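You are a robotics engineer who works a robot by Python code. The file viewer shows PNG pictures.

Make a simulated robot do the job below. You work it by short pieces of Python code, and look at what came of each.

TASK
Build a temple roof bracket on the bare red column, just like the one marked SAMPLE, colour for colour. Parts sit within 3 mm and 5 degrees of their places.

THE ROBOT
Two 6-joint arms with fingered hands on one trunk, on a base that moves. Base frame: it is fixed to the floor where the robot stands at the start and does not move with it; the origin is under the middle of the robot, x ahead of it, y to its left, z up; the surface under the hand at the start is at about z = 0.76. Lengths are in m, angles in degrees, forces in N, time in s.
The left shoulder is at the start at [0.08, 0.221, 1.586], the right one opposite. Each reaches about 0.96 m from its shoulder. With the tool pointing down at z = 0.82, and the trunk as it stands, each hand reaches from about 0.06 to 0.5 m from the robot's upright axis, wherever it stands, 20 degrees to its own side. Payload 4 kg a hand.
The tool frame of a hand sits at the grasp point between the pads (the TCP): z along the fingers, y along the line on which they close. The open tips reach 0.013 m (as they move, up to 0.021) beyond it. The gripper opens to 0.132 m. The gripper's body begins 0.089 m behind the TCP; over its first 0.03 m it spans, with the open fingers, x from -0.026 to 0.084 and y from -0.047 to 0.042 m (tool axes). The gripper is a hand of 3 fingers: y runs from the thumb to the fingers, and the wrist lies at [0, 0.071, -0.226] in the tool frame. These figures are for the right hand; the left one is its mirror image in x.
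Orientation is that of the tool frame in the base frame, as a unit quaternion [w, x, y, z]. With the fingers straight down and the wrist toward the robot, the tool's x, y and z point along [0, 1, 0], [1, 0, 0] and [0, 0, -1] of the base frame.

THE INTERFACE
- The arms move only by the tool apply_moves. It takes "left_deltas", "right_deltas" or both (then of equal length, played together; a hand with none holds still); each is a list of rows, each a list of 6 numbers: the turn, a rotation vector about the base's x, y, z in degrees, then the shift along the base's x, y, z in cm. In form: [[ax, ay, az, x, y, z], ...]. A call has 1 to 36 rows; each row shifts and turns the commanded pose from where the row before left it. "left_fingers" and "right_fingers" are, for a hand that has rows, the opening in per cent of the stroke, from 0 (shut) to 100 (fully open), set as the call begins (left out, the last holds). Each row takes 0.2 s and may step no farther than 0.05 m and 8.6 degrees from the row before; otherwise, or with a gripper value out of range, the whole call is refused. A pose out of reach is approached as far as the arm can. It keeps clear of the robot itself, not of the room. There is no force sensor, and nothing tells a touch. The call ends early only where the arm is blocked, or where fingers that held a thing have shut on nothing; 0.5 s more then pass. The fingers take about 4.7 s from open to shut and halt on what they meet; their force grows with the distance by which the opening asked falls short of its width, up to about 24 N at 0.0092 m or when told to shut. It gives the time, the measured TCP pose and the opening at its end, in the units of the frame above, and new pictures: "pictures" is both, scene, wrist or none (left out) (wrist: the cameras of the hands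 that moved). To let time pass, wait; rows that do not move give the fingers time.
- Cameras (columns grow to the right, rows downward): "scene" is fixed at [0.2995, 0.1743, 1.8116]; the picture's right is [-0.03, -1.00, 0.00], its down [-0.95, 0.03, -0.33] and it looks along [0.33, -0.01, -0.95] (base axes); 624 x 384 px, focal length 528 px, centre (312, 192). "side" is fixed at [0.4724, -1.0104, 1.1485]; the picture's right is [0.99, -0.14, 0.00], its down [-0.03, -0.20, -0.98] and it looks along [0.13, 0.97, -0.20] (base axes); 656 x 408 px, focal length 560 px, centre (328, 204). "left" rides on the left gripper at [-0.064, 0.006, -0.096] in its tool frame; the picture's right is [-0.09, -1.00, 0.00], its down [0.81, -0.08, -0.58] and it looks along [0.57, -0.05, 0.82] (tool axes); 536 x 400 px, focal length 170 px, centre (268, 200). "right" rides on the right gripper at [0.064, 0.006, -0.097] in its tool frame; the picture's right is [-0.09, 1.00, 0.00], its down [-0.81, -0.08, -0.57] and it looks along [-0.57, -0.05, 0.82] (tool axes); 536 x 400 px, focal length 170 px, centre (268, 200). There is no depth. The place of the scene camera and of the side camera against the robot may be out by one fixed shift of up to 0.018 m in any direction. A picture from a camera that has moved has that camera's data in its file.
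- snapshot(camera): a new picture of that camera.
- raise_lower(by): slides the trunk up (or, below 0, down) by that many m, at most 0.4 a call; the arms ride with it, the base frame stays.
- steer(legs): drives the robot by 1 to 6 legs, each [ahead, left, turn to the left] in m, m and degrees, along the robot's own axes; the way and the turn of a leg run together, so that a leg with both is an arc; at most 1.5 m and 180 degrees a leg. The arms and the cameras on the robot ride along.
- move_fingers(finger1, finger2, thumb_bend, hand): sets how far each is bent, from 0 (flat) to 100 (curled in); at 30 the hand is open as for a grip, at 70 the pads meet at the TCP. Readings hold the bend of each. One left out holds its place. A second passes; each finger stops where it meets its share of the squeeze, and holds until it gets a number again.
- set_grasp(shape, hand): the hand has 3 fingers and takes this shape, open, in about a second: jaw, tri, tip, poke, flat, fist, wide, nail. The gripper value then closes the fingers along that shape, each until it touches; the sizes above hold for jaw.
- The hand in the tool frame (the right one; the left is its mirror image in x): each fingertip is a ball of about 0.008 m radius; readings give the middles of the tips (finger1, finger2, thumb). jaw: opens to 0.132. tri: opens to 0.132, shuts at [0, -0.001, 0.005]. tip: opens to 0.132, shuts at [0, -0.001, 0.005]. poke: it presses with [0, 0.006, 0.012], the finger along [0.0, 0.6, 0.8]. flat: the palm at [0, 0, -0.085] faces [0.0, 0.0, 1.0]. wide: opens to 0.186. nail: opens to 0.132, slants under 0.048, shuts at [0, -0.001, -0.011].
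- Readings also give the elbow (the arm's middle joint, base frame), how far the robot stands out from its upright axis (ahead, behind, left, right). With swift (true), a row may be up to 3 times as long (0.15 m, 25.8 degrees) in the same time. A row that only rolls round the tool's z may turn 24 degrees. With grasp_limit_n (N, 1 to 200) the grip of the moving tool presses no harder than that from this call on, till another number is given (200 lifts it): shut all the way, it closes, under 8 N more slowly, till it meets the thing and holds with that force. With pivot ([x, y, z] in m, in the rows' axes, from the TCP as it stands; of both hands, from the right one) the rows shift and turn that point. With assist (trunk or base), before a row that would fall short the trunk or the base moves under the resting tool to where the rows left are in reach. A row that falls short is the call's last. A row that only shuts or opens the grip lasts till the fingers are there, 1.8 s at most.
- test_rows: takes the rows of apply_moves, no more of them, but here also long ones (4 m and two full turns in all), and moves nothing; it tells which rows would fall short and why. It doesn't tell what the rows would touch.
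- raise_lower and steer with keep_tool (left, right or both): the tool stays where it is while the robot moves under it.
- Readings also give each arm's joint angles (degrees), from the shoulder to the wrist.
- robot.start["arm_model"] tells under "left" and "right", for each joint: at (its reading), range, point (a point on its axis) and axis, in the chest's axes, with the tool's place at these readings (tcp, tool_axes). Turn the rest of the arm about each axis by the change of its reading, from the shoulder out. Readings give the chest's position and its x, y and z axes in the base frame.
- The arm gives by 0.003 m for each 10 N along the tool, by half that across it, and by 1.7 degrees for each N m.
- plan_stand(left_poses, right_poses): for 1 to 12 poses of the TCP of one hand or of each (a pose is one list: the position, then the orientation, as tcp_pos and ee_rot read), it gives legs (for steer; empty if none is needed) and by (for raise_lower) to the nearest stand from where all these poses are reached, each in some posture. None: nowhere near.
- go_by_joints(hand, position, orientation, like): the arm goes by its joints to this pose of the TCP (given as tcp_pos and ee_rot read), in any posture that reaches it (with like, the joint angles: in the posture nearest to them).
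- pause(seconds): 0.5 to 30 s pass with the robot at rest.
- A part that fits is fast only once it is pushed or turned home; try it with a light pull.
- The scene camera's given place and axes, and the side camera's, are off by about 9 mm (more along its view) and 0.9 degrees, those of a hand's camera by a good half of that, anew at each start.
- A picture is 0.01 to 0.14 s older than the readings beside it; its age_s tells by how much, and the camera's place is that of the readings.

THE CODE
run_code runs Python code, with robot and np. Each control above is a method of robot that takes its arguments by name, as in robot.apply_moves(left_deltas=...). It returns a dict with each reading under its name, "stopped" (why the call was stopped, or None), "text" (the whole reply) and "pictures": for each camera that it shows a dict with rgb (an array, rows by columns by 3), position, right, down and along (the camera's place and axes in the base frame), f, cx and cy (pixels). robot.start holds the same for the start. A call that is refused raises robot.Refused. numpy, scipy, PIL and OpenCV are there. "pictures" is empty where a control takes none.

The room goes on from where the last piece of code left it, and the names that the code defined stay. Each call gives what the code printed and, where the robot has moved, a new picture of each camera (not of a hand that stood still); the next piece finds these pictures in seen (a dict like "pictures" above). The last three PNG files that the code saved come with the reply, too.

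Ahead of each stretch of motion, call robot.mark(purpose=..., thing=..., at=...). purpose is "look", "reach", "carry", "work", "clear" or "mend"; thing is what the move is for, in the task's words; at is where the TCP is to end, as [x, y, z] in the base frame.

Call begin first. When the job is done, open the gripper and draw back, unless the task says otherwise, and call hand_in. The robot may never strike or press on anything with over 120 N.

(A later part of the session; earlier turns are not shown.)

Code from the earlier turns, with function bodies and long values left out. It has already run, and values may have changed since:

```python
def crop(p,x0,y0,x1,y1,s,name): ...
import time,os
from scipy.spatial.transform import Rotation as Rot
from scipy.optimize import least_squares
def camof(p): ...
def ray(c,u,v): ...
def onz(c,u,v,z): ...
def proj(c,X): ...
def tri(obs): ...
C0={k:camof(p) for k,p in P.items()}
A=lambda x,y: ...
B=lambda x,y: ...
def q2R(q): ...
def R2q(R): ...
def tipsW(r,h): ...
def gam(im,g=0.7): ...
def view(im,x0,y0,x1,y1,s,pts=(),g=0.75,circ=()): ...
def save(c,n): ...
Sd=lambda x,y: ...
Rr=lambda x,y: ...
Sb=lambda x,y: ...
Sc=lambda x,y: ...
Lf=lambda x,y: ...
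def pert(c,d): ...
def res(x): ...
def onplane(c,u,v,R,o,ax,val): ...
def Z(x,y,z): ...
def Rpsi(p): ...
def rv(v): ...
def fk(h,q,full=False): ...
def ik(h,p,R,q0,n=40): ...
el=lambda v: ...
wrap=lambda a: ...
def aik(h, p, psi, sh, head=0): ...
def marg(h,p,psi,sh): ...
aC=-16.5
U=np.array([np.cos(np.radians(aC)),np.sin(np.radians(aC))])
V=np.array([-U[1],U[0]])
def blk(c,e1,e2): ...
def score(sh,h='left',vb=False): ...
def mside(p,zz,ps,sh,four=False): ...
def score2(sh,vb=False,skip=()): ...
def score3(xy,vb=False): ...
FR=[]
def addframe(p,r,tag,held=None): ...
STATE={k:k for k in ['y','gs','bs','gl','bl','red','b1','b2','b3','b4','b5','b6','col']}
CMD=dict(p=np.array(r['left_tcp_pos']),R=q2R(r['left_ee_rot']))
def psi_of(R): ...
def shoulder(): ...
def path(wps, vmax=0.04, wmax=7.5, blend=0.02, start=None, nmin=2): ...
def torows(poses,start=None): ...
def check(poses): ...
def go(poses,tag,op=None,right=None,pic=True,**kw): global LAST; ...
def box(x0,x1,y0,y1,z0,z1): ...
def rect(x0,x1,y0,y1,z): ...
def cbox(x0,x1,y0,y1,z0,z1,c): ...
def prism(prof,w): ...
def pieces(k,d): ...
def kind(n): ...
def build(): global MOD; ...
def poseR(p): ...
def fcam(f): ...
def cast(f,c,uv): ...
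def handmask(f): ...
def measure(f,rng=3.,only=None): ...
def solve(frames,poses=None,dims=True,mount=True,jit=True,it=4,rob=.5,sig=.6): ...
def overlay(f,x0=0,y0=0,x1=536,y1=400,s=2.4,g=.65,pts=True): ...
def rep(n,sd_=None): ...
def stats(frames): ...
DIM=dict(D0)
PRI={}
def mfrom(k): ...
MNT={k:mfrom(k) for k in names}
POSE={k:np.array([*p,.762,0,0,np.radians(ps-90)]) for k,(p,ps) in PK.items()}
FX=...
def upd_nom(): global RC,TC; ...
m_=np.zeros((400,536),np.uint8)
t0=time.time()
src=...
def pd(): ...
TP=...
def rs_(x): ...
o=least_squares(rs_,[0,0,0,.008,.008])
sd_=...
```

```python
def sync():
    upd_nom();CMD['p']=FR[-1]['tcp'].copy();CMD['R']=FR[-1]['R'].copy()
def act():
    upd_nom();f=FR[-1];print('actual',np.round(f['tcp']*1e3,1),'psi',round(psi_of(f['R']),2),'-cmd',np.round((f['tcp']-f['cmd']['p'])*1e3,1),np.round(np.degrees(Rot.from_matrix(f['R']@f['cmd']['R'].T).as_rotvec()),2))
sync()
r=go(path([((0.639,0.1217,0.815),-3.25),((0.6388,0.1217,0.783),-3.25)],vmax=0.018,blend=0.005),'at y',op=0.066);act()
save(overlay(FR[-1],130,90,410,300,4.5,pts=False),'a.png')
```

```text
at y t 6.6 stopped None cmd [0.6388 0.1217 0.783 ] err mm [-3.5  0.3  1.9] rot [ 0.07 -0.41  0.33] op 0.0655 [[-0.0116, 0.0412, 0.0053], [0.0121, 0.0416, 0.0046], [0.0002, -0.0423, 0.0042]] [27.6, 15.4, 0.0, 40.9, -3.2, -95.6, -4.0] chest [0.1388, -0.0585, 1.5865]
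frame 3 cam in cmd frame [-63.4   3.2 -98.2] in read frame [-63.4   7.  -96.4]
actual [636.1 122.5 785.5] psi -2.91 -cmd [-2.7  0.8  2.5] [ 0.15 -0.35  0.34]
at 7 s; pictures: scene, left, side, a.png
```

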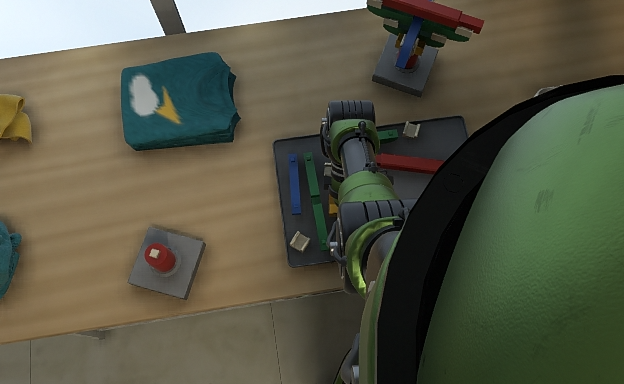

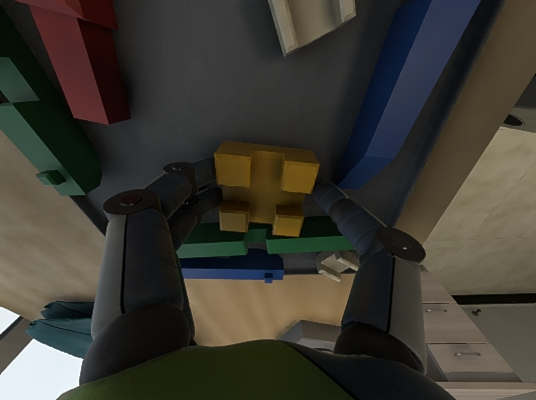

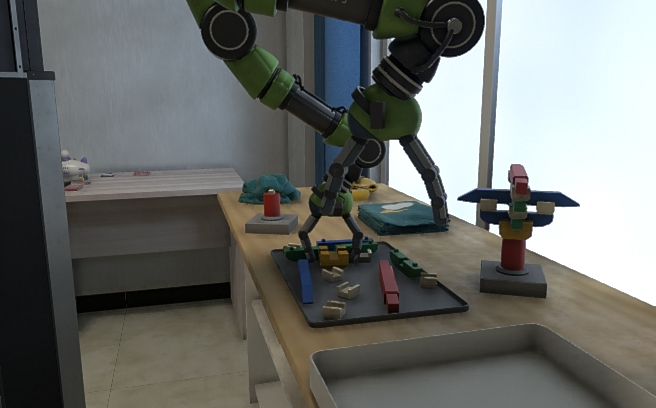

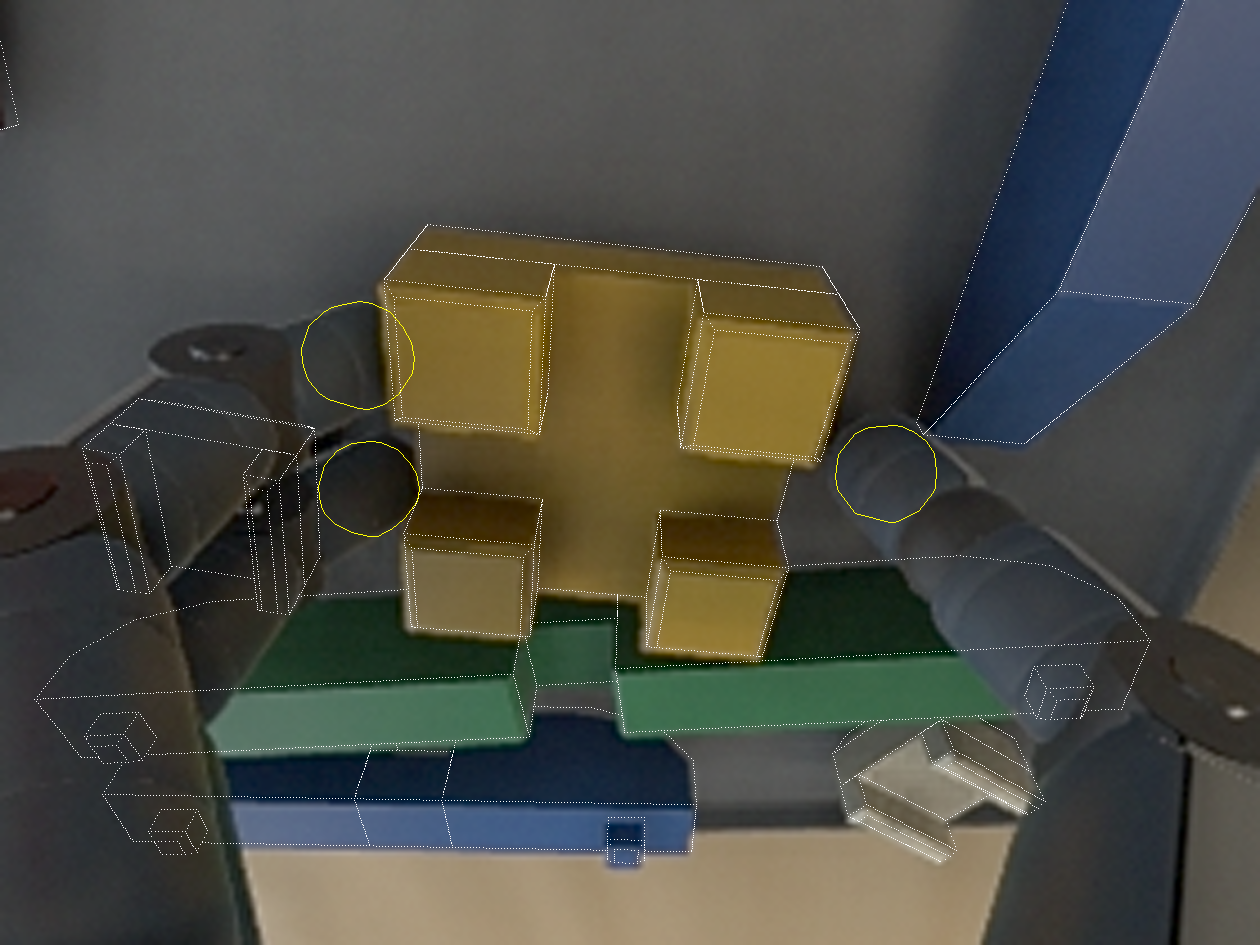

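```python
def fitlast(rs=(3,2,1.5),poses=()):
    f=FR[-1]
    for rg in rs:
        measure(f,rg);s=solve([f],poses=list(poses),dims=False,mount=False,rob=rg/3)
    stats([f]);print({n:(len(o['r']),float(round(np.median(np.abs(o['r'])),2))) for n,o in f['obs'].items()})
    for n in poses: rep(n,s)
    return s
fitlast()
def sideov(x0,y0,x1,y1,s,state=None,im=None):
    f=dict(name='side',cam=C0['side'],rgb=im if im is not None else robot.snapshot(camera='side')['pictures']['side']['rgb'],state=state or dict(STATE));return overlay(f,x0,y0,x1,y1,s,pts=False)
save(sideov(290,200,390,280,12),'a.png')
s=robot.snapshot(camera='left');print(s['text'],s['pictures']['left']['position'],FR[-1]['cam']['t'])
```

```text
at y 1092 med 0.21 jit [ 0.37 -0.6   0.57  0.07  0.11  0.08]
{'y': (233, 0.21), 'gs': (144, 0.16), 'bs': (80, 0.15), 'gl': (127, 0.21), 'bl': (201, 0.23), 'red': (121, 0.23), 'b2': (36, 0.18), 'b3': (122, 0.2), 'col': (28, 0.36)}
taken [0.6384 0.0582 0.8812] [0.6384 0.0582 0.8812]
at 7 s; pictures: a.png
```

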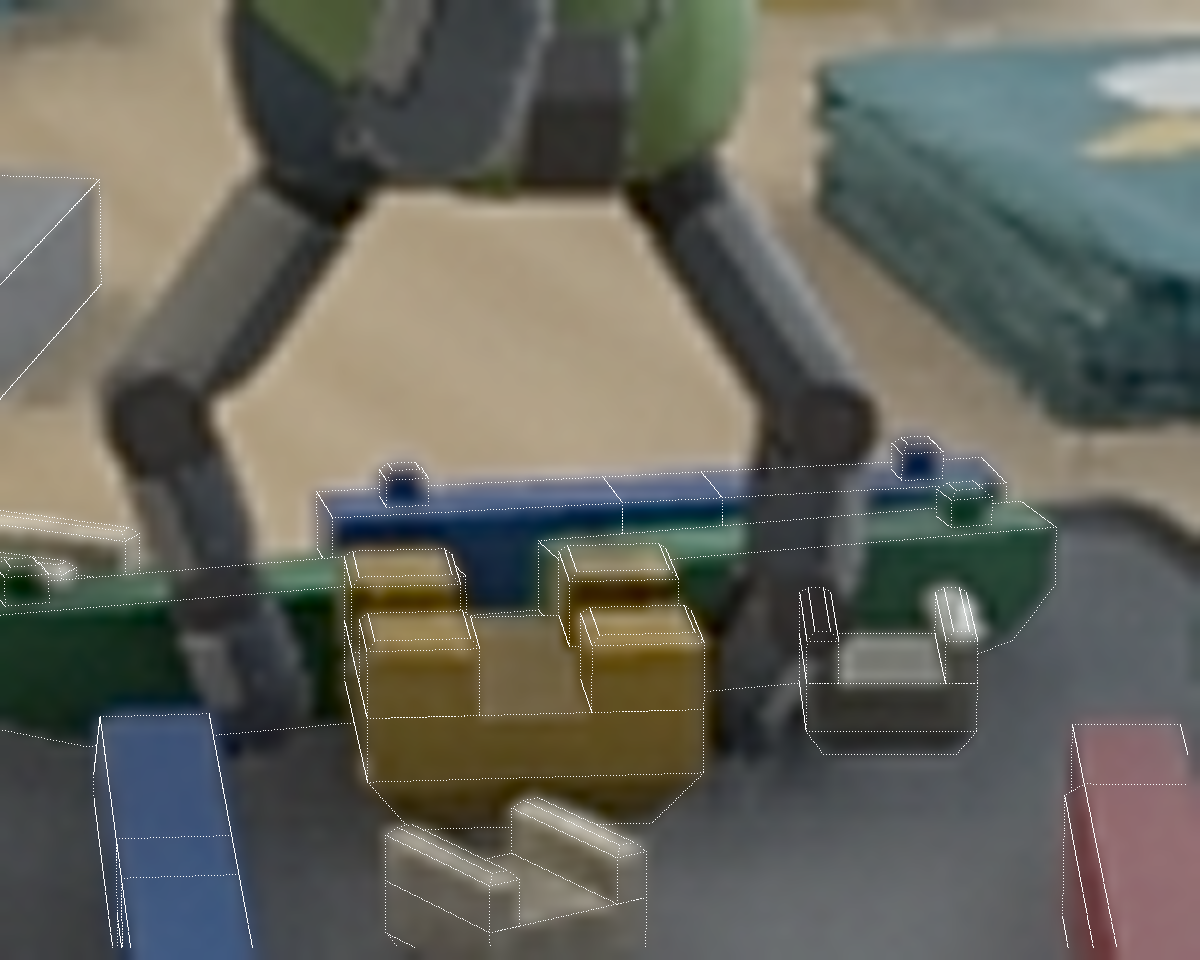

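```python
JS=np.array([.0006]*3+[.002]*3)
def hold(n=1): return [(CMD['p'].copy(),CMD['R'].copy())]*n
def newinst(part,name,pose,pri=None):
    POSE[name]=np.array(pose,float);STATE[part]=name;FR[-1]['state'][part]=name
    if pri is not None: PRI[name]=(POSE[name].copy(),np.array(pri,float))
FREE=[.01,.01,.01,.1,.1,.2]
r=go(hold(),'grip y',op=0,grasp_limit_n=10);act()
newinst('y','y@g',POSE['y'],FREE)
fitlast(poses=['y@g'])
save(overlay(FR[-1],130,90,410,300,4.5,pts=False),'a.png')
save(sideov(290,200,390,280,12),'b.png')
```

```text
grip y t 7.9 stopped None cmd [0.6388 0.1217 0.783 ] err mm [-3.3 -0.1  1.7] rot [ 0.07 -0.41  0.33] op 0.0537 [[-0.0119, 0.0349, 0.0055], [0.0113, 0.0354, 0.005], [0.0008, -0.0352, 0.0048]] [27.6, 15.5, 0.0, 40.7, -3.1, -95.5, -3.9] chest [0.1385, -0.0585, 1.5865]
frame 4 cam in cmd frame [-63.8   3.3 -98. ] in read frame [-63.4   6.9 -96.4]
actual [636.1 122.1 785.2] psi -2.89 -cmd [-2.7  0.4  2.2] [ 0.14 -0.39  0.36]
grip y 992 med 0.2 jit [ 0.37 -0.53  0.67  0.08  0.11  0.09]
{'y@g': (159, 0.2), 'gs': (140, 0.16), 'bs': (77, 0.17), 'gl': (111, 0.18), 'bl': (204, 0.22), 'red': (123, 0.26), 'b2': (31, 0.2), 'b3': (121, 0.18), 'col': (26, 0.4)}
y@g      [637.33 121.51 761.13] [ -0.01   0.31 -93.15] ('sd', array([0.45, 0.18, 0.21, 0.2 , 0.57, 0.31]))
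at 8 s; pictures: scene, left, side, a.png, b.png
```

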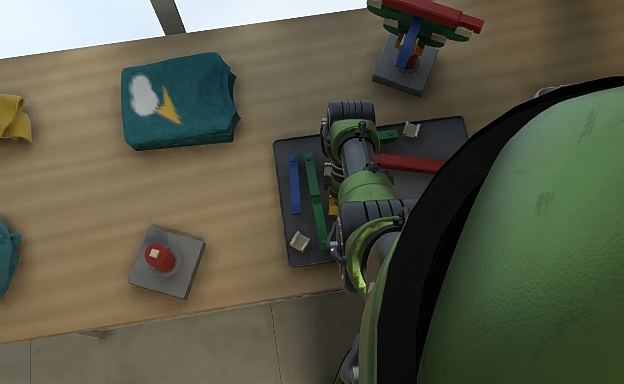

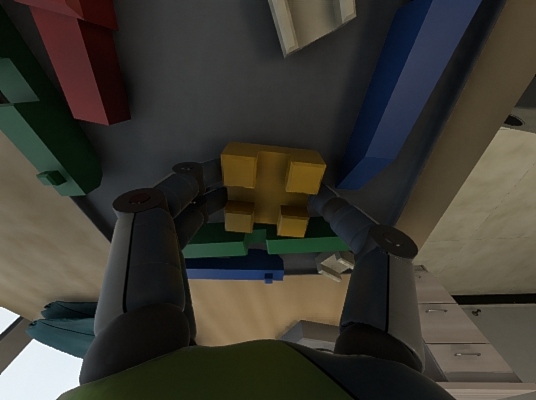

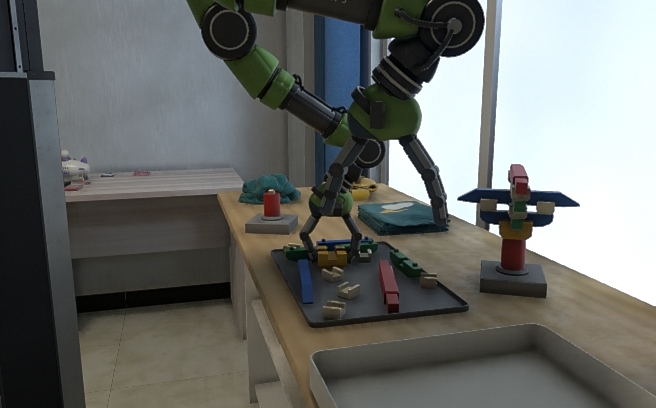

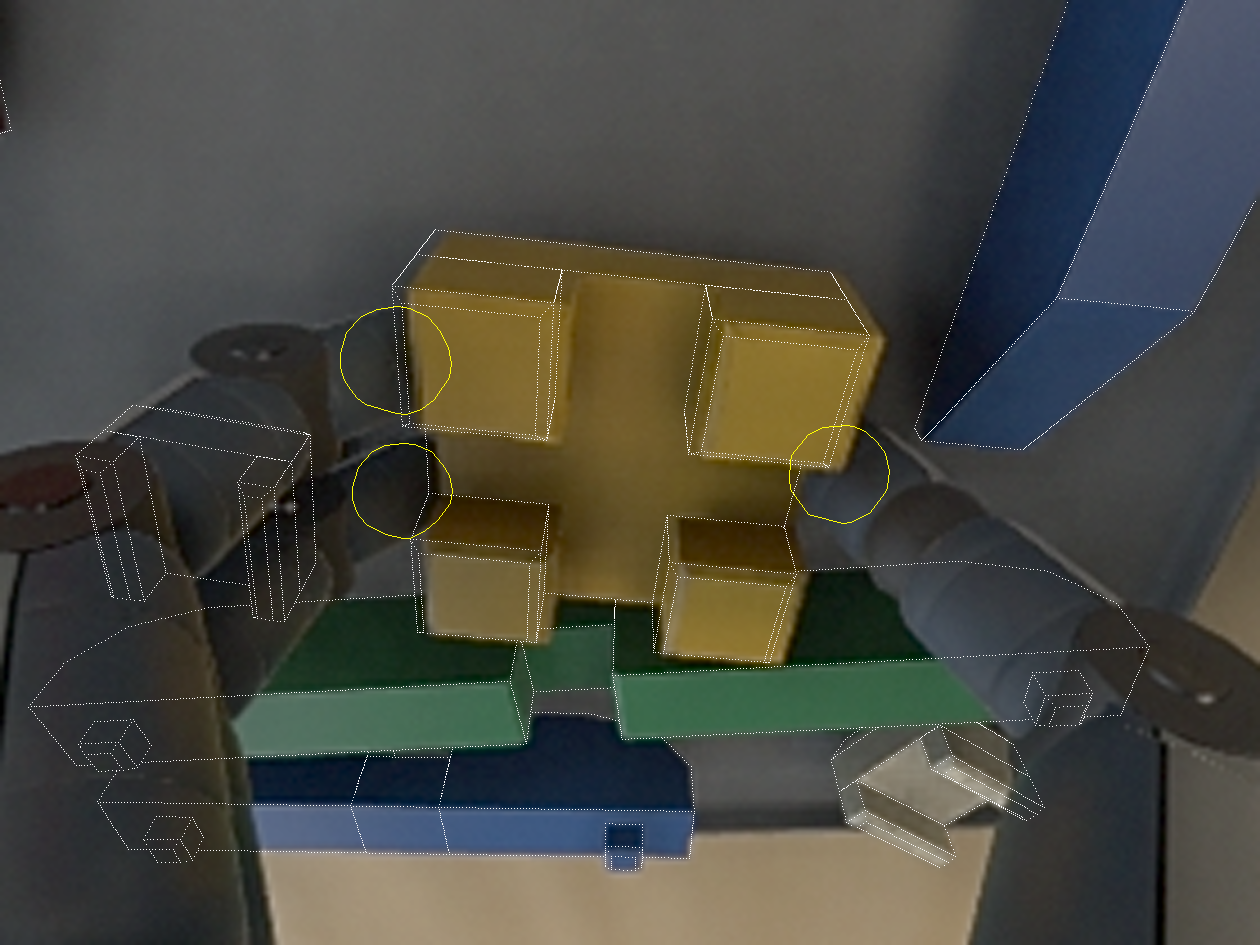

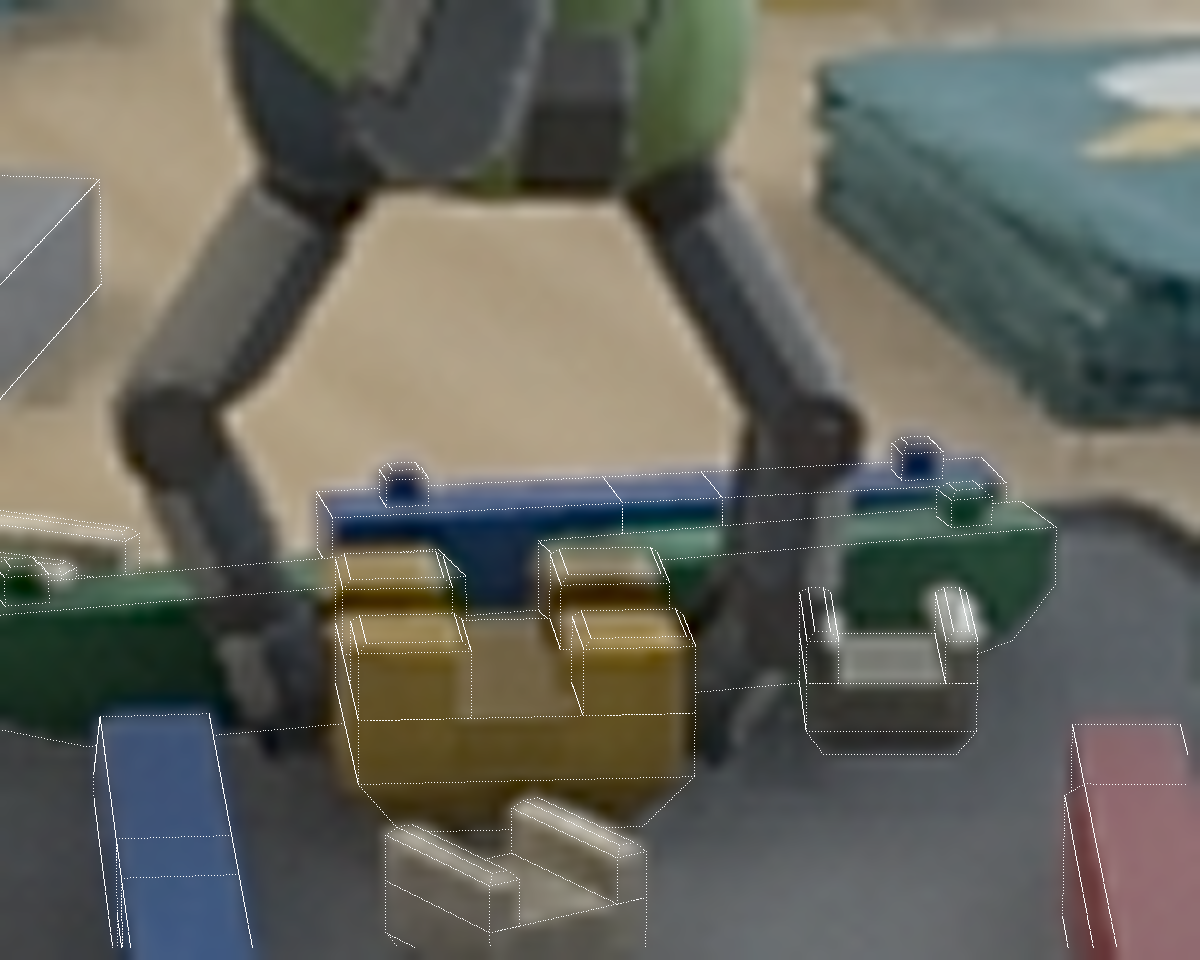

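```python
def fitpart(f,n,steps=(-.0025,0,.0025),yaws=(0,),zs=(0,),rs=(2.5,1.5,1.2)):
    p0=POSE[n].copy();best=None;ob=f['obs'];had='mask' in f;f['mask']=handmask(f)
    for dx in steps:
      for dy in steps:
        for dz in zs:
          for dw in yaws:
            POSE[n]=p0+[dx,dy,dz,0,0,np.radians(dw)]
            for rg in rs:
                f['obs']={};measure(f,rg,only=[n]);solve([f],poses=[n],dims=False,mount=False,jit=False,rob=rg/3,it=3)
            if n not in f['obs']: continue
            o=f['obs'][n];s=(o['w']*np.exp(-(o['r']/.5)**2)).sum()
            if best is None or s>best[0]: best=(s,POSE[n].copy())
    POSE[n]=best[1];f['obs']=ob;measure(f,1.2,only=[n])
    if not had: del f['mask']
def toolpose(f):
    c=fcam(f);Rm=RC@rv(MNT['left'][3:]);tm=TC+RC@MNT['left'][:3];R=c['R']@Rm.T;return c['t']-R@tm,R
def inhand(f,n):
    t,R=toolpose(f);p=POSE[n];g=(R.T@(p[:3]-t),R.T@poseR(p))
    print('in hand',np.round(g[0]*1e3,2),'z axis',np.round(np.degrees(g[1][:2,2]),2),'yaw',round((np.degrees(np.arctan2(g[1][1,0],g[1][0,0]))+45)%90-45,2));return g
def topose(t,R):
    z=R[:,2];a=np.cross([0,0,1],z);a*=np.arcsin(min(1,np.linalg.norm(a)))/(np.linalg.norm(a)+1e-12);Y=rv(-a)@R
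    return np.r_[t,a[:2],np.arctan2(Y[1,0],Y[0,0])]
def allfit(n=2,**kw):
    for _ in range(n):
        for f in FR+FX: measure(f,1.3)
        s=solve(FR+FX,**kw)
    return s
fitpart(FR[-1],'y@g');sd_=allfit();stats(FR);pd();print(MNT['left'],RC@MNT['left'][:3]);rep('y@g');rep('col')
G=inhand(FR[-1],'y@g')
sync()
def toolfor(pos,yaw,G,near):
    # tool pose that puts the held part level at pos with yaw (mod 90), tool heading near 'near'
    c=[rv([0,0,np.radians(yaw+k*90)])@G[1].T for k in range(4)]
    R=min(c,key=lambda R:abs(wrap(psi_of(R)-near)));return np.array(pos)-R@G[0],R
ctop=POSE['col'][2]+DIM['cz'];print(ctop)
tp,tR=toolfor([*POSE['col'][:2],ctop+.022],np.degrees(POSE['col'][5]),G,-17)
ps=path([(CMD['p']+[0,0,.052],CMD['R']),((.60,.24,.86),-9),(tp+[.012,-.04,.008],tR),(tp,tR)],blend=.012);check(ps)
```

```text
start 94 med 0.25 jit [-0.   -0.05 -0.49  0.04 -0.07 -0.01]
stand 291 med 0.1 jit [-0.37 -0.    0.3  -0.05 -0.07 -0.06]
hover y 944 med 0.11 jit [-0.19  0.43 -0.19 -0.02  0.04 -0.02]
at y 1073 med 0.1 jit [ 0.27 -0.27  0.23  0.03  0.04  0.03]
grip y 1041 med 0.1 jit [ 0.3  -0.24  0.29  0.02  0.04  0.03]
{'aw': 18.3, 'ah': 25.9, 'Ls': 130.1, 'Ll': 209.6, 'nw': 18.9, 'nd': 13.2, 'ps': 50.0, 'pl': 90.0, 'pw': 8.0, 'ph': 7.0, 'yw': 57.9, 'yh': 35.7, 'yf': 22.8, 'yg': 18.7, 'yb': 42.0, 'yt': 10.7, 'bw': 30.2, 'bL': 30.2, 'bh': 23.2, 'bf': 14.1, 'bg': 18.9, 'bb': 23.8, 'bt': 5.2, 'lt': 108.2, 'lp': 74.1, 'le': 5.8, 'rL': 118.0, 'rm': 75.1, 'rw': 26.1, 'rh': 24.0, 're': 19.9, 'ch': 1.4, 'qw': 116.3, 'qh': 25.2, 'cr': 21.6, 'cz': 94.9, 'tw': 14.3, 'th': 10.2, 'ae': 11.5, 'a1': 7.9, 'h1': 4.8, 'a2': 24.4, 'zt': 762.1}
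[ 0.0002  0.0018 -0.0038  0.0052 -0.0053 -0.007 ] [-0.0007 -0.0001 -0.0042]
y@g      [635.81 120.74 762.22] [  0.09   0.32 -93.17] 
col      [527.19 474.25 758.41] [  0.     0.   -17.14] 
in hand [-1.32 -0.02 22.61] z axis [0.07 0.65] yaw 0.28
0.8533292361505299
[0.6361 0.1221 0.8051] -2.9 (np.float64(0.687), array([  28.,   13.,    0.,   47.,   -3., -100.,   -4.]))
[0.6346 0.1272 0.8365] -3.2 (np.float64(0.661), array([  28.,    9.,    0.,   59.,   -4., -108.,   -5.]))
[0.6236 0.163  0.8451] -5.0 (np.float64(0.65), array([  33.,    7.,    0.,   64.,   -8., -110.,  -12.]))
[0.6121 0.2004 0.8524] -6.9 (np.float64(0.641), array([  39.,    6.,    0.,   67.,  -13., -110.,  -20.]))
[0.6007 0.2378 0.8597] -8.9 (np.float64(0.635), array([  44.,    5.,    0.,   69.,  -18., -110.,  -28.]))
[0.5892 0.2749 0.8682] -10.4 (np.float64(0.628), array([  50.,    4.,    0.,   71.,  -22., -109.,  -35.]))
[0.5777 0.312  0.8769] -11.9 (np.float64(0.625), array([  55.,    5.,    0.,   72.,  -26., -107.,  -42.]))
[0.5662 0.3491 0.8856] -13.4 (np.float64(0.623), array([  60.,    6.,    0.,   73.,  -29., -105.,  -49.]))
[0.5547 0.3862 0.8943] -14.9 (np.float64(0.624), array([  65.,    7.,    0.,   72.,  -32., -103.,  -55.]))
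[0.5432 0.4233 0.903 ] -16.4 (np.float64(0.627), array([  70.,    9.,    0.,   71.,  -34., -100.,  -61.]))
[0.533  0.4568 0.9017] -16.9 (np.float64(0.639), array([ 74.,  12.,   0.,  67., -35., -97., -64.]))
[0.5273 0.4756 0.8979] -16.9 (np.float64(0.649), array([ 76.,  14.,   0.,  64., -36., -95., -65.]))
every row is in reach
left fingertips at the last pose, as now bent (base frame): [[0.557, 0.456, 0.893], [0.564, 0.479, 0.892], [0.494, 0.488, 0.893]]
at 8 s; pictures: scene, side
```

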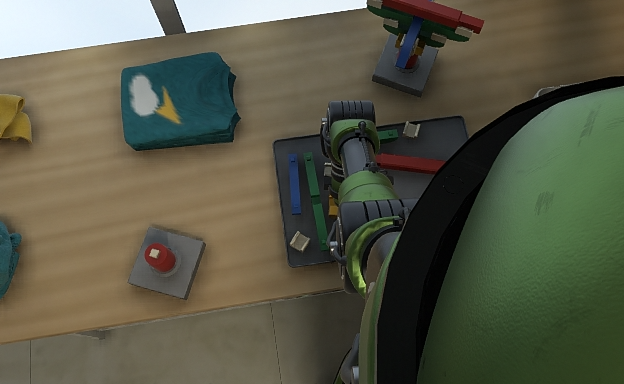

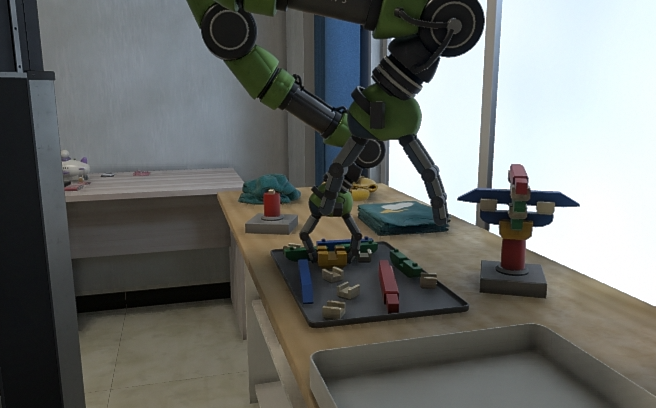

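```python
def heldinst(part,G):
    f=FR[-1];t,R=toolpose(f);n='%s@h%d'%(part,len(FR)-1);newinst(part,n,topose(t+R@G[0],R@G[1]),FREE);return n
robot.mark(purpose="carry",thing="yellow cap block onto the bare red column",at=[0.527,0.476,0.876])
ps1=path([(CMD['p']+[0,0,.052],CMD['R']),((.60,.24,.862),-9),((.562,.362,.897),-14)],blend=.012)
r=go(ps1,'carry y');act();n=heldinst('y',G);fitlast(poses=[n]);G=inhand(FR[-1],n)
save(overlay(FR[-1],130,90,410,330,4.5,pts=False),'a.png')
sync()
r=go(path([(tp+[.008,-.025,.005],tR),(tp,tR)],blend=.01),'over col');act();n=heldinst('y',G);fitlast(poses=[n]);G=inhand(FR[-1],n)
save(overlay(FR[-1],130,50,410,290,4.5,pts=False),'b.png')
```

```text
carry y t 10.3 stopped None cmd [0.562 0.362 0.897] err mm [0.6 1.6 1.1] rot [-0.32  0.04  0.03] op 0.0534 [[-0.0119, 0.0349, 0.0055], [0.0113, 0.0354, 0.005], [0.0008, -0.0352, 0.0048]] [62.4, 5.5, 0.0, 75.4, -30.9, -106.5, -52.9] chest [0.1382, -0.0572, 1.5862]
frame 5 cam in cmd frame [-60.2   6.4 -96.6] in read frame [-62.5   6.2 -95.1]
actual [562.8 364.7 897.3] psi -14.03 -cmd [0.8 2.7 0.3] [-0.38  0.14 -0.03]
carry y 373 med 0.12 jit [ 0.27 -0.35 -0.72  0.02  0.07 -0.05]
{'y@h5': (216, 0.12), 'bs': (88, 0.07), 'col': (69, 0.17)}
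y@h5     [561.81 362.75 874.68] [  -0.38    0.88 -104.28] ('sd', array([0.26, 0.25, 0.23, 0.19, 0.29, 0.15]))
in hand [-1.13 -0.1  23.01] z axis [0.15 0.69] yaw 0.34
over col t 11.9 stopped None cmd [0.5273 0.4756 0.8979] err mm [-1.1  1.1 -1.7] rot [ 0.19 -0.02 -0.13] op 0.0534 [[-0.0119, 0.0349, 0.0055], [0.0113, 0.0354, 0.005], [0.0008, -0.0352, 0.0048]] [76.6, 13.4, 0.0, 65.1, -36.0, -94.3, -65.3] chest [0.1381, -0.057, 1.5862]
frame 6 cam in cmd frame [-63.7   4.3 -93.8] in read frame [-64.1   5.8 -95.7]
actual [525.9 476.4 896.1] psi -16.98 -cmd [-1.4  0.9 -1.8] [ 0.17 -0.17 -0.11]
over col 257 med 0.12 jit [-0.03 -0.32  0.07  0.02 -0.01 -0.02]
{'y@h6': (213, 0.12), 'col': (44, 0.12)}
y@h6     [525.82 475.02 872.82] [  -0.03   -0.15 -107.31] ('sd', array([0.29, 0.5 , 0.41, 0.2 , 0.29, 0.18]))
in hand [-1.22 -0.07 23.01] z axis [0.23 0.63] yaw 0.35
at 12 s; pictures: scene, left, side, a.png, b.png
```

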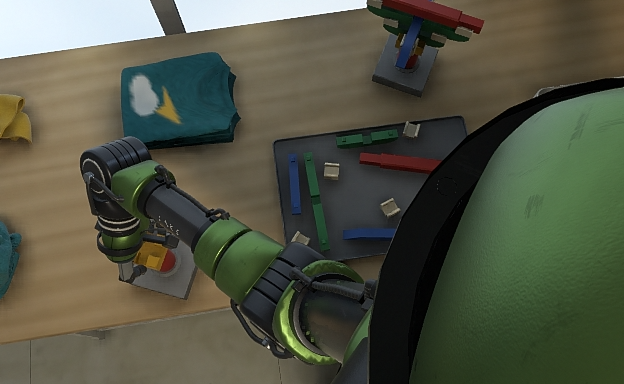

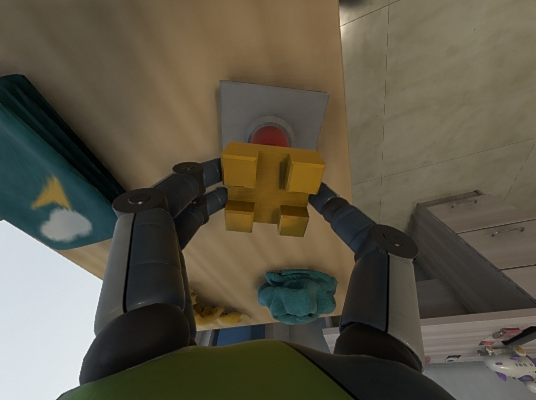

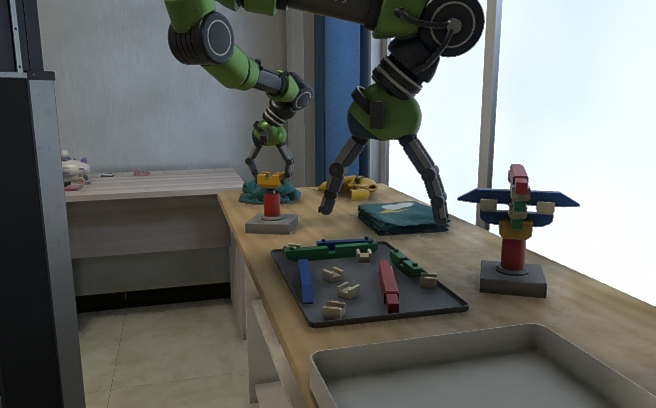

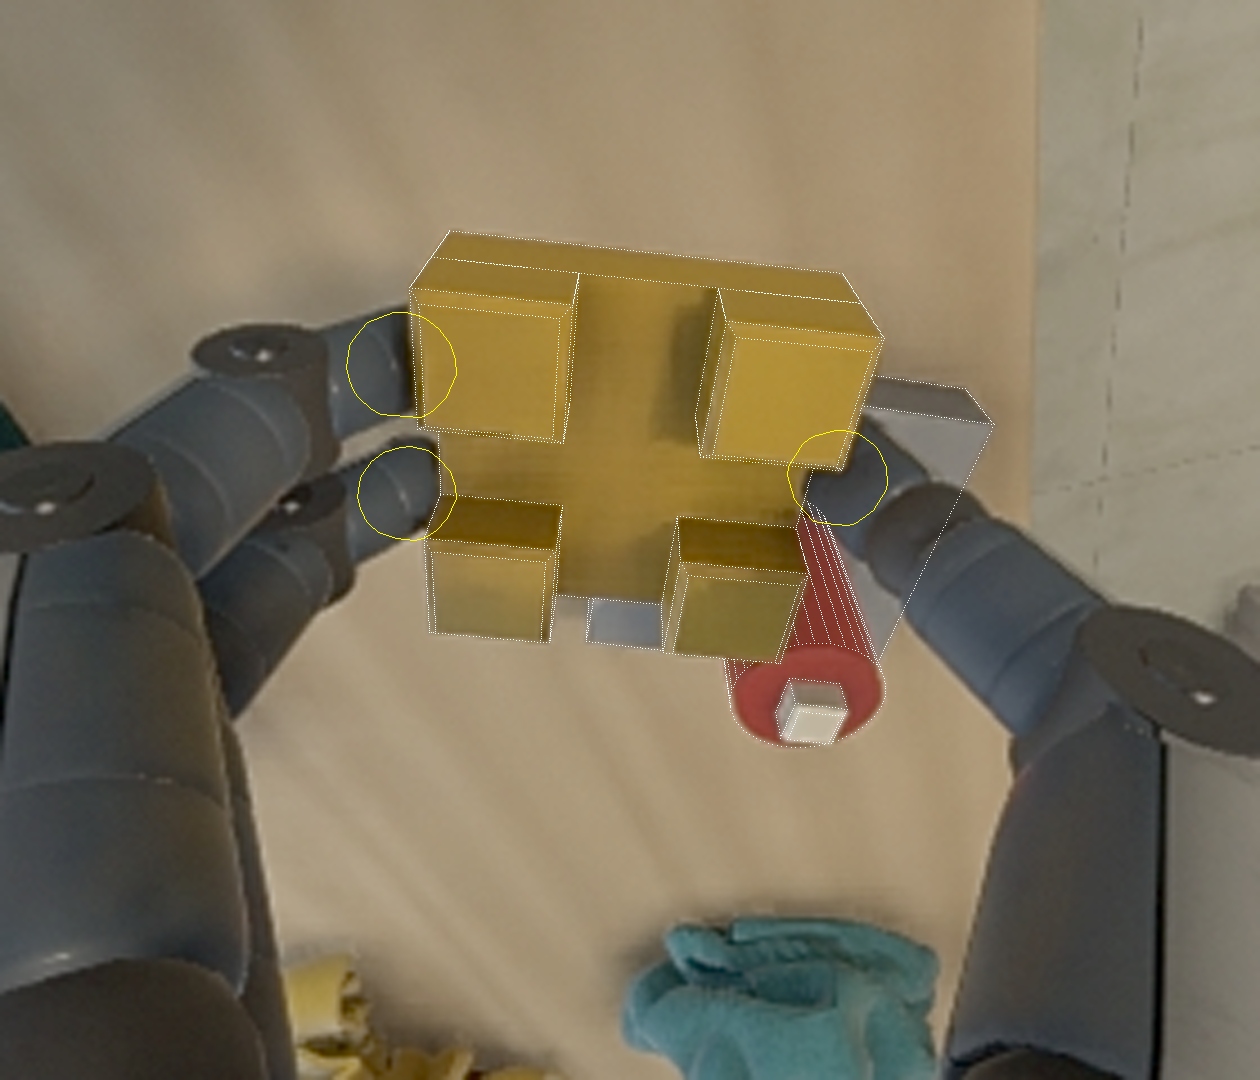

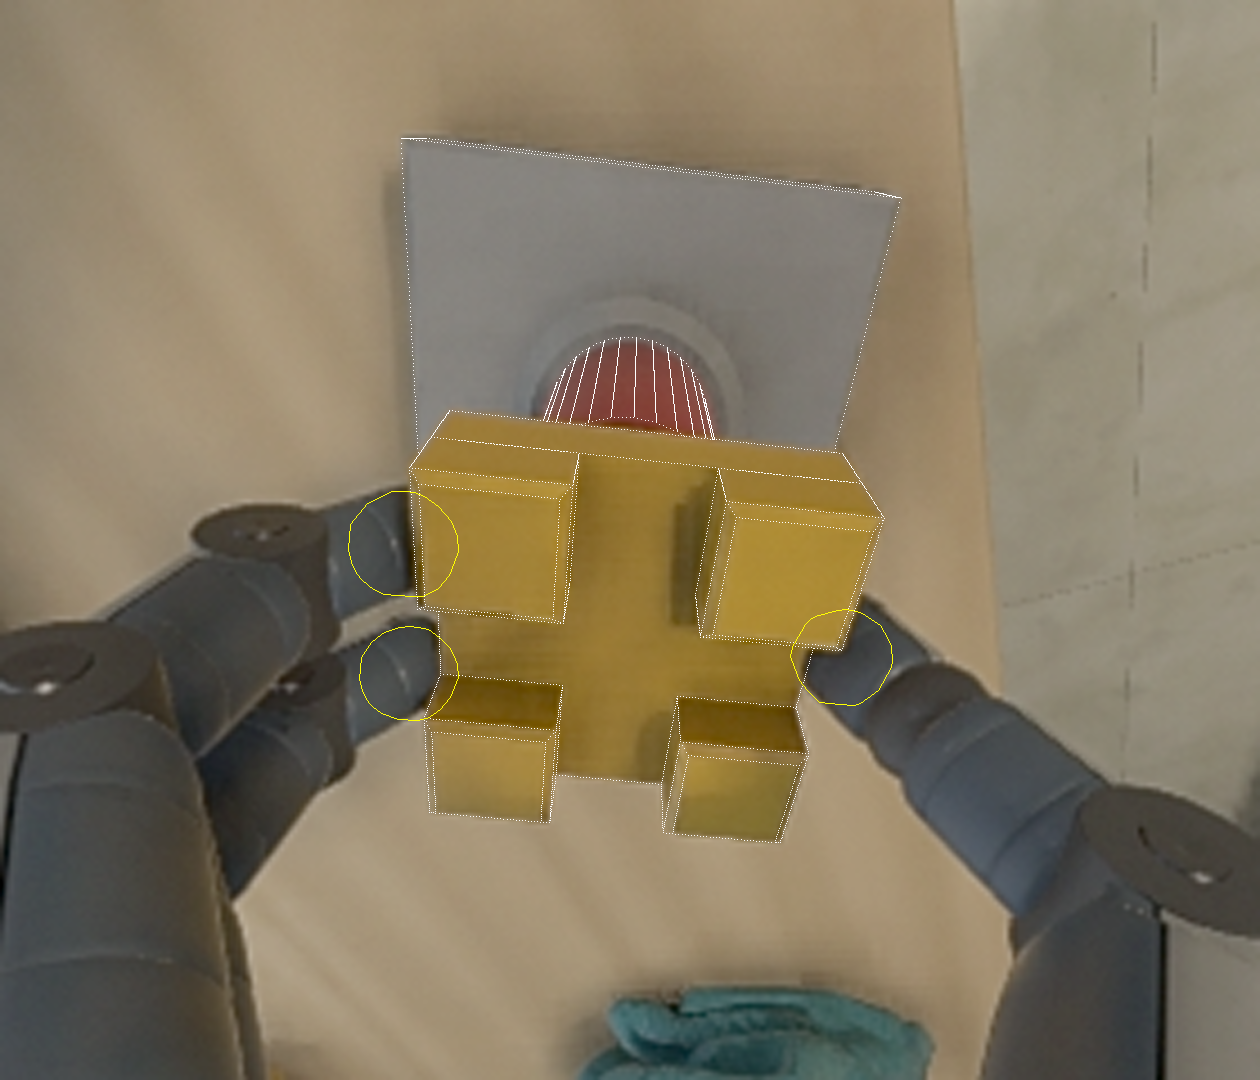

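```python
sd_=allfit();stats(FR);print(MNT['left'],RC@MNT['left'][:3]);rep('col',sd_);rep(n);pd()
def aim(n,pos,yaw,level=1.):
    # tool pose (in the frame of the readings) that brings the held part n to pos,yaw
    f=FR[-1];t,R=toolpose(f);p=POSE[n];dy=np.radians((yaw-np.degrees(p[5])+45)%90-45)
    dR=rv([0,0,dy])@rv([-p[3]*level,-p[4]*level,0]);t2=np.array(pos)+dR@(t-p[:3])
    sync();return CMD['p']+t2-t,dR@CMD['R']
def colf():
    global cxy,aC,U,V,ctop
    cxy=POSE['col'][:2].copy();aC=np.degrees(POSE['col'][5]);U=np.array([np.cos(POSE['col'][5]),np.sin(POSE['col'][5])]);V=np.array([-U[1],U[0]]);ctop=POSE['col'][2]+DIM['cz']
def loc(n):
    colf();p=POSE[n];d=p[:2]-cxy
    print(n,'u,v,h mm',np.round([d@U*1e3,d@V*1e3,(p[2]-ctop)*1e3],2),'tilt about u,v',np.round(np.degrees([p[3:5]@U,p[3:5]@V]),2),'yaw',round((np.degrees(p[5])-aC+45)%90-45,2))
def step(part,pos,yaw,tag,vmax=.008,level=1.,**kw):
    global G,n
    tp,tR=aim(STATE[part],pos,yaw,level)
    r=go(path([(tp,tR)],vmax=vmax,blend=0),tag,**kw);act();n=heldinst(part,G);fitlast(poses=[n]);G=inhand(FR[-1],n);loc(n)
colf();loc(n)
step('y',[*cxy,ctop+.012],aC,'y near')
```

```text
start 93 med 0.28 jit [-0.05  0.05 -0.5   0.02 -0.09 -0.02]
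stand 288 med 0.1 jit [-0.39  0.09  0.37 -0.06 -0.08 -0.03]
hover y 945 med 0.11 jit [-0.19  0.46 -0.15 -0.01  0.03 -0.01]
at y 1071 med 0.1 jit [ 0.27 -0.23  0.29  0.04  0.04  0.05]
grip y 1046 med 0.1 jit [ 0.29 -0.21  0.36  0.02  0.04  0.05]
carry y 373 med 0.11 jit [ 0.16 -0.24 -0.5   0.01  0.05 -0.03]
over col 251 med 0.11 jit [-0.1  -0.06  0.27 -0.01 -0.02 -0.02]
[-0.0001  0.0018 -0.0038  0.0051 -0.0056 -0.0069] [-0.0007  0.0002 -0.0042]
col      [527.74 474.49 758.26] [  0.    0.  -17.2] ('sd', array([1.45, 1.38, 0.71, 0.01, 0.01, 0.16]))
y@h6     [526.32 475.33 872.75] [   0.08   -0.09 -107.28] 
{'aw': 18.3, 'ah': 25.9, 'Ls': 130.2, 'Ll': 209.6, 'nw': 18.9, 'nd': 13.2, 'ps': 50.0, 'pl': 89.9, 'pw': 8.0, 'ph': 7.0, 'yw': 57.9, 'yh': 35.7, 'yf': 22.8, 'yg': 18.8, 'yb': 42.0, 'yt': 10.7, 'bw': 30.2, 'bL': 30.2, 'bh': 23.2, 'bf': 14.1, 'bg': 18.9, 'bb': 23.8, 'bt': 5.2, 'lt': 108.2, 'lp': 74.1, 'le': 5.8, 'rL': 118.0, 'rm': 75.2, 'rw': 26.2, 'rh': 24.0, 're': 20.0, 'ch': 1.4, 'qw': 116.2, 'qh': 25.3, 'cr': 21.4, 'cz': 94.8, 'tw': 14.1, 'th': 10.4, 'ae': 11.6, 'a1': 7.9, 'h1': 4.9, 'a2': 24.4, 'zt': 762.0}
y@h6 u,v,h mm [-1.61  0.38 19.73] tilt about u,v [ 0.1  -0.07] yaw -0.08
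y near t 13.1 stopped None cmd [0.5274 0.4756 0.8884] err mm [ 0.1 -0.3  1. ] rot [ 0.17 -0.04 -0.03] op 0.0534 [[-0.0119, 0.0349, 0.0055], [0.0113, 0.0354, 0.005], [0.0008, -0.0352, 0.0048]] [76.2, 13.7, 0.0, 63.3, -35.9, -93.3, -64.1] chest [0.1381, -0.0567, 1.5862]
frame 7 cam in cmd frame [-64.5   6.3 -97.1] in read frame [-64.    6.2 -96.2]
actual [527.6 474.9 889.7] psi -17.1 -cmd [ 0.2 -0.7  1.3] [ 0.09 -0.04 -0.2 ]
y near 246 med 0.13 jit [-0.35 -0.46  0.6   0.02 -0.04 -0.03]
{'y@h7': (208, 0.12), 'col': (38, 0.18)}
y@h7     [528.24 473.55 865.78] [   0.06   -0.07 -107.42] ('sd', array([0.32, 0.63, 0.42, 0.21, 0.3 , 0.19]))
in hand [-1.2   0.28 23.12] z axis [0.18 0.71] yaw 0.33
y@h7 u,v,h mm [ 0.76 -0.75 12.75] tilt about u,v [ 0.07 -0.05] yaw -0.22
at 13 s; pictures: scene, left, side
```

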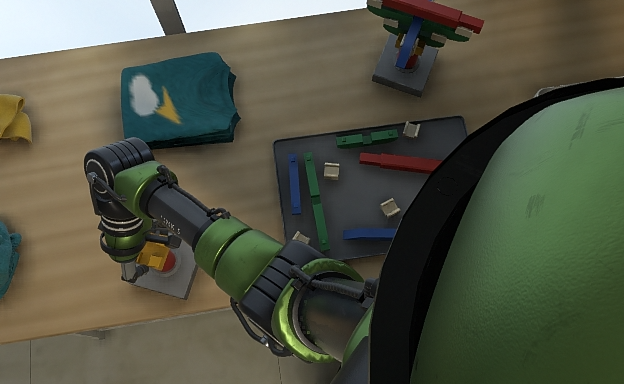

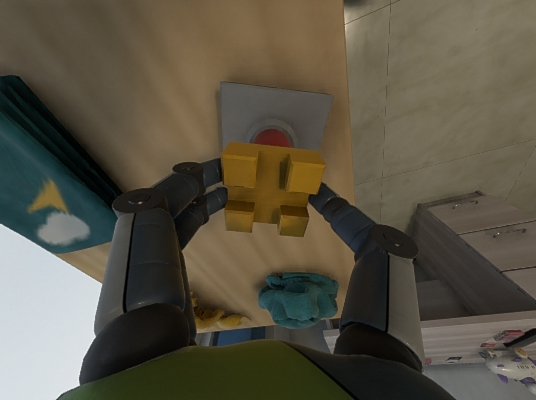

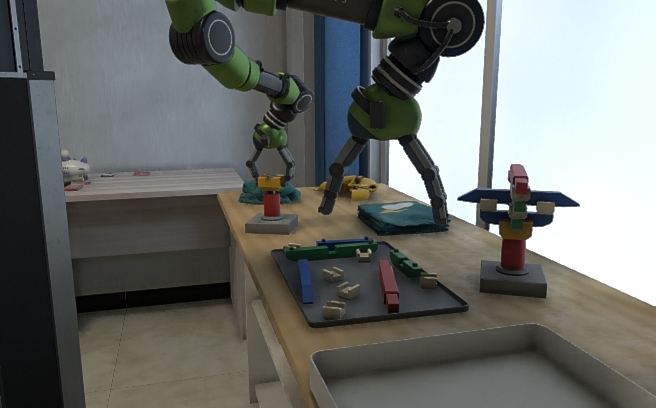

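```python
src=src.replace("&('@h' not in n),.15,1)","&('@h' not in n),.7 if n=='col' else .15,1)");exec(src)
fitlast(rs=(1.5,1.5),poses=[n]);loc(n)
step('y',[*(cxy+0.3*(POSE[n][:2]-cxy)),ctop-.0005],aC,'y down',vmax=.004)
save(overlay(FR[-1],130,50,410,290,4.5,pts=False),'a.png')
save(sideov(235,150,315,240,12),'b.png')
```

```text
y near 247 med 0.13 jit [-0.27 -0.15  0.17  0.01 -0.03 -0.02]
{'y@h7': (209, 0.12), 'col': (38, 0.25)}
y@h7     [528.14 473.61 866.32] [   0.07   -0.06 -107.43] ('sd', array([0.23, 0.34, 0.31, 0.18, 0.29, 0.16]))
y@h7 u,v,h mm [ 0.64 -0.73 13.3 ] tilt about u,v [ 0.09 -0.04] yaw -0.23
y down t 14.7 stopped None cmd [0.5273 0.4756 0.8759] err mm [ 0.8 -0.8  0.6] rot [0.01 0.12 0.36] op 0.0534 [[-0.0119, 0.0349, 0.0055], [0.0113, 0.0354, 0.005], [0.0008, -0.0352, 0.0048]] [76.2, 15.0, 0.0, 59.2, -35.7, -91.4, -62.3] chest [0.1384, -0.0577, 1.5866]
frame 8 cam in cmd frame [-64.5   7.4 -96.2] in read frame [-64.1   5.8 -95.5]
actual [527.8 474.6 876.2] psi -16.56 -cmd [ 0.5 -1.   0.3] [0.02 0.09 0.31]
y down 254 med 0.11 jit [-0.13 -0.09  0.11  0.   -0.02 -0.01]
{'y@h8': (214, 0.11), 'col': (40, 0.15)}
y@h8     [527.57 473.49 853.95] [   0.34    1.18 -107.03] ('sd', array([0.22, 0.34, 0.28, 0.18, 0.28, 0.16]))
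in hand [-1.16 -0.28 22.1 ] z axis [0.19 1.82] yaw 0.46
y@h8 u,v,h mm [ 0.13 -1.01  0.93] tilt about u,v [-0.03  1.23] yaw 0.17
at 15 s; pictures: scene, left, side, a.png, b.png
```

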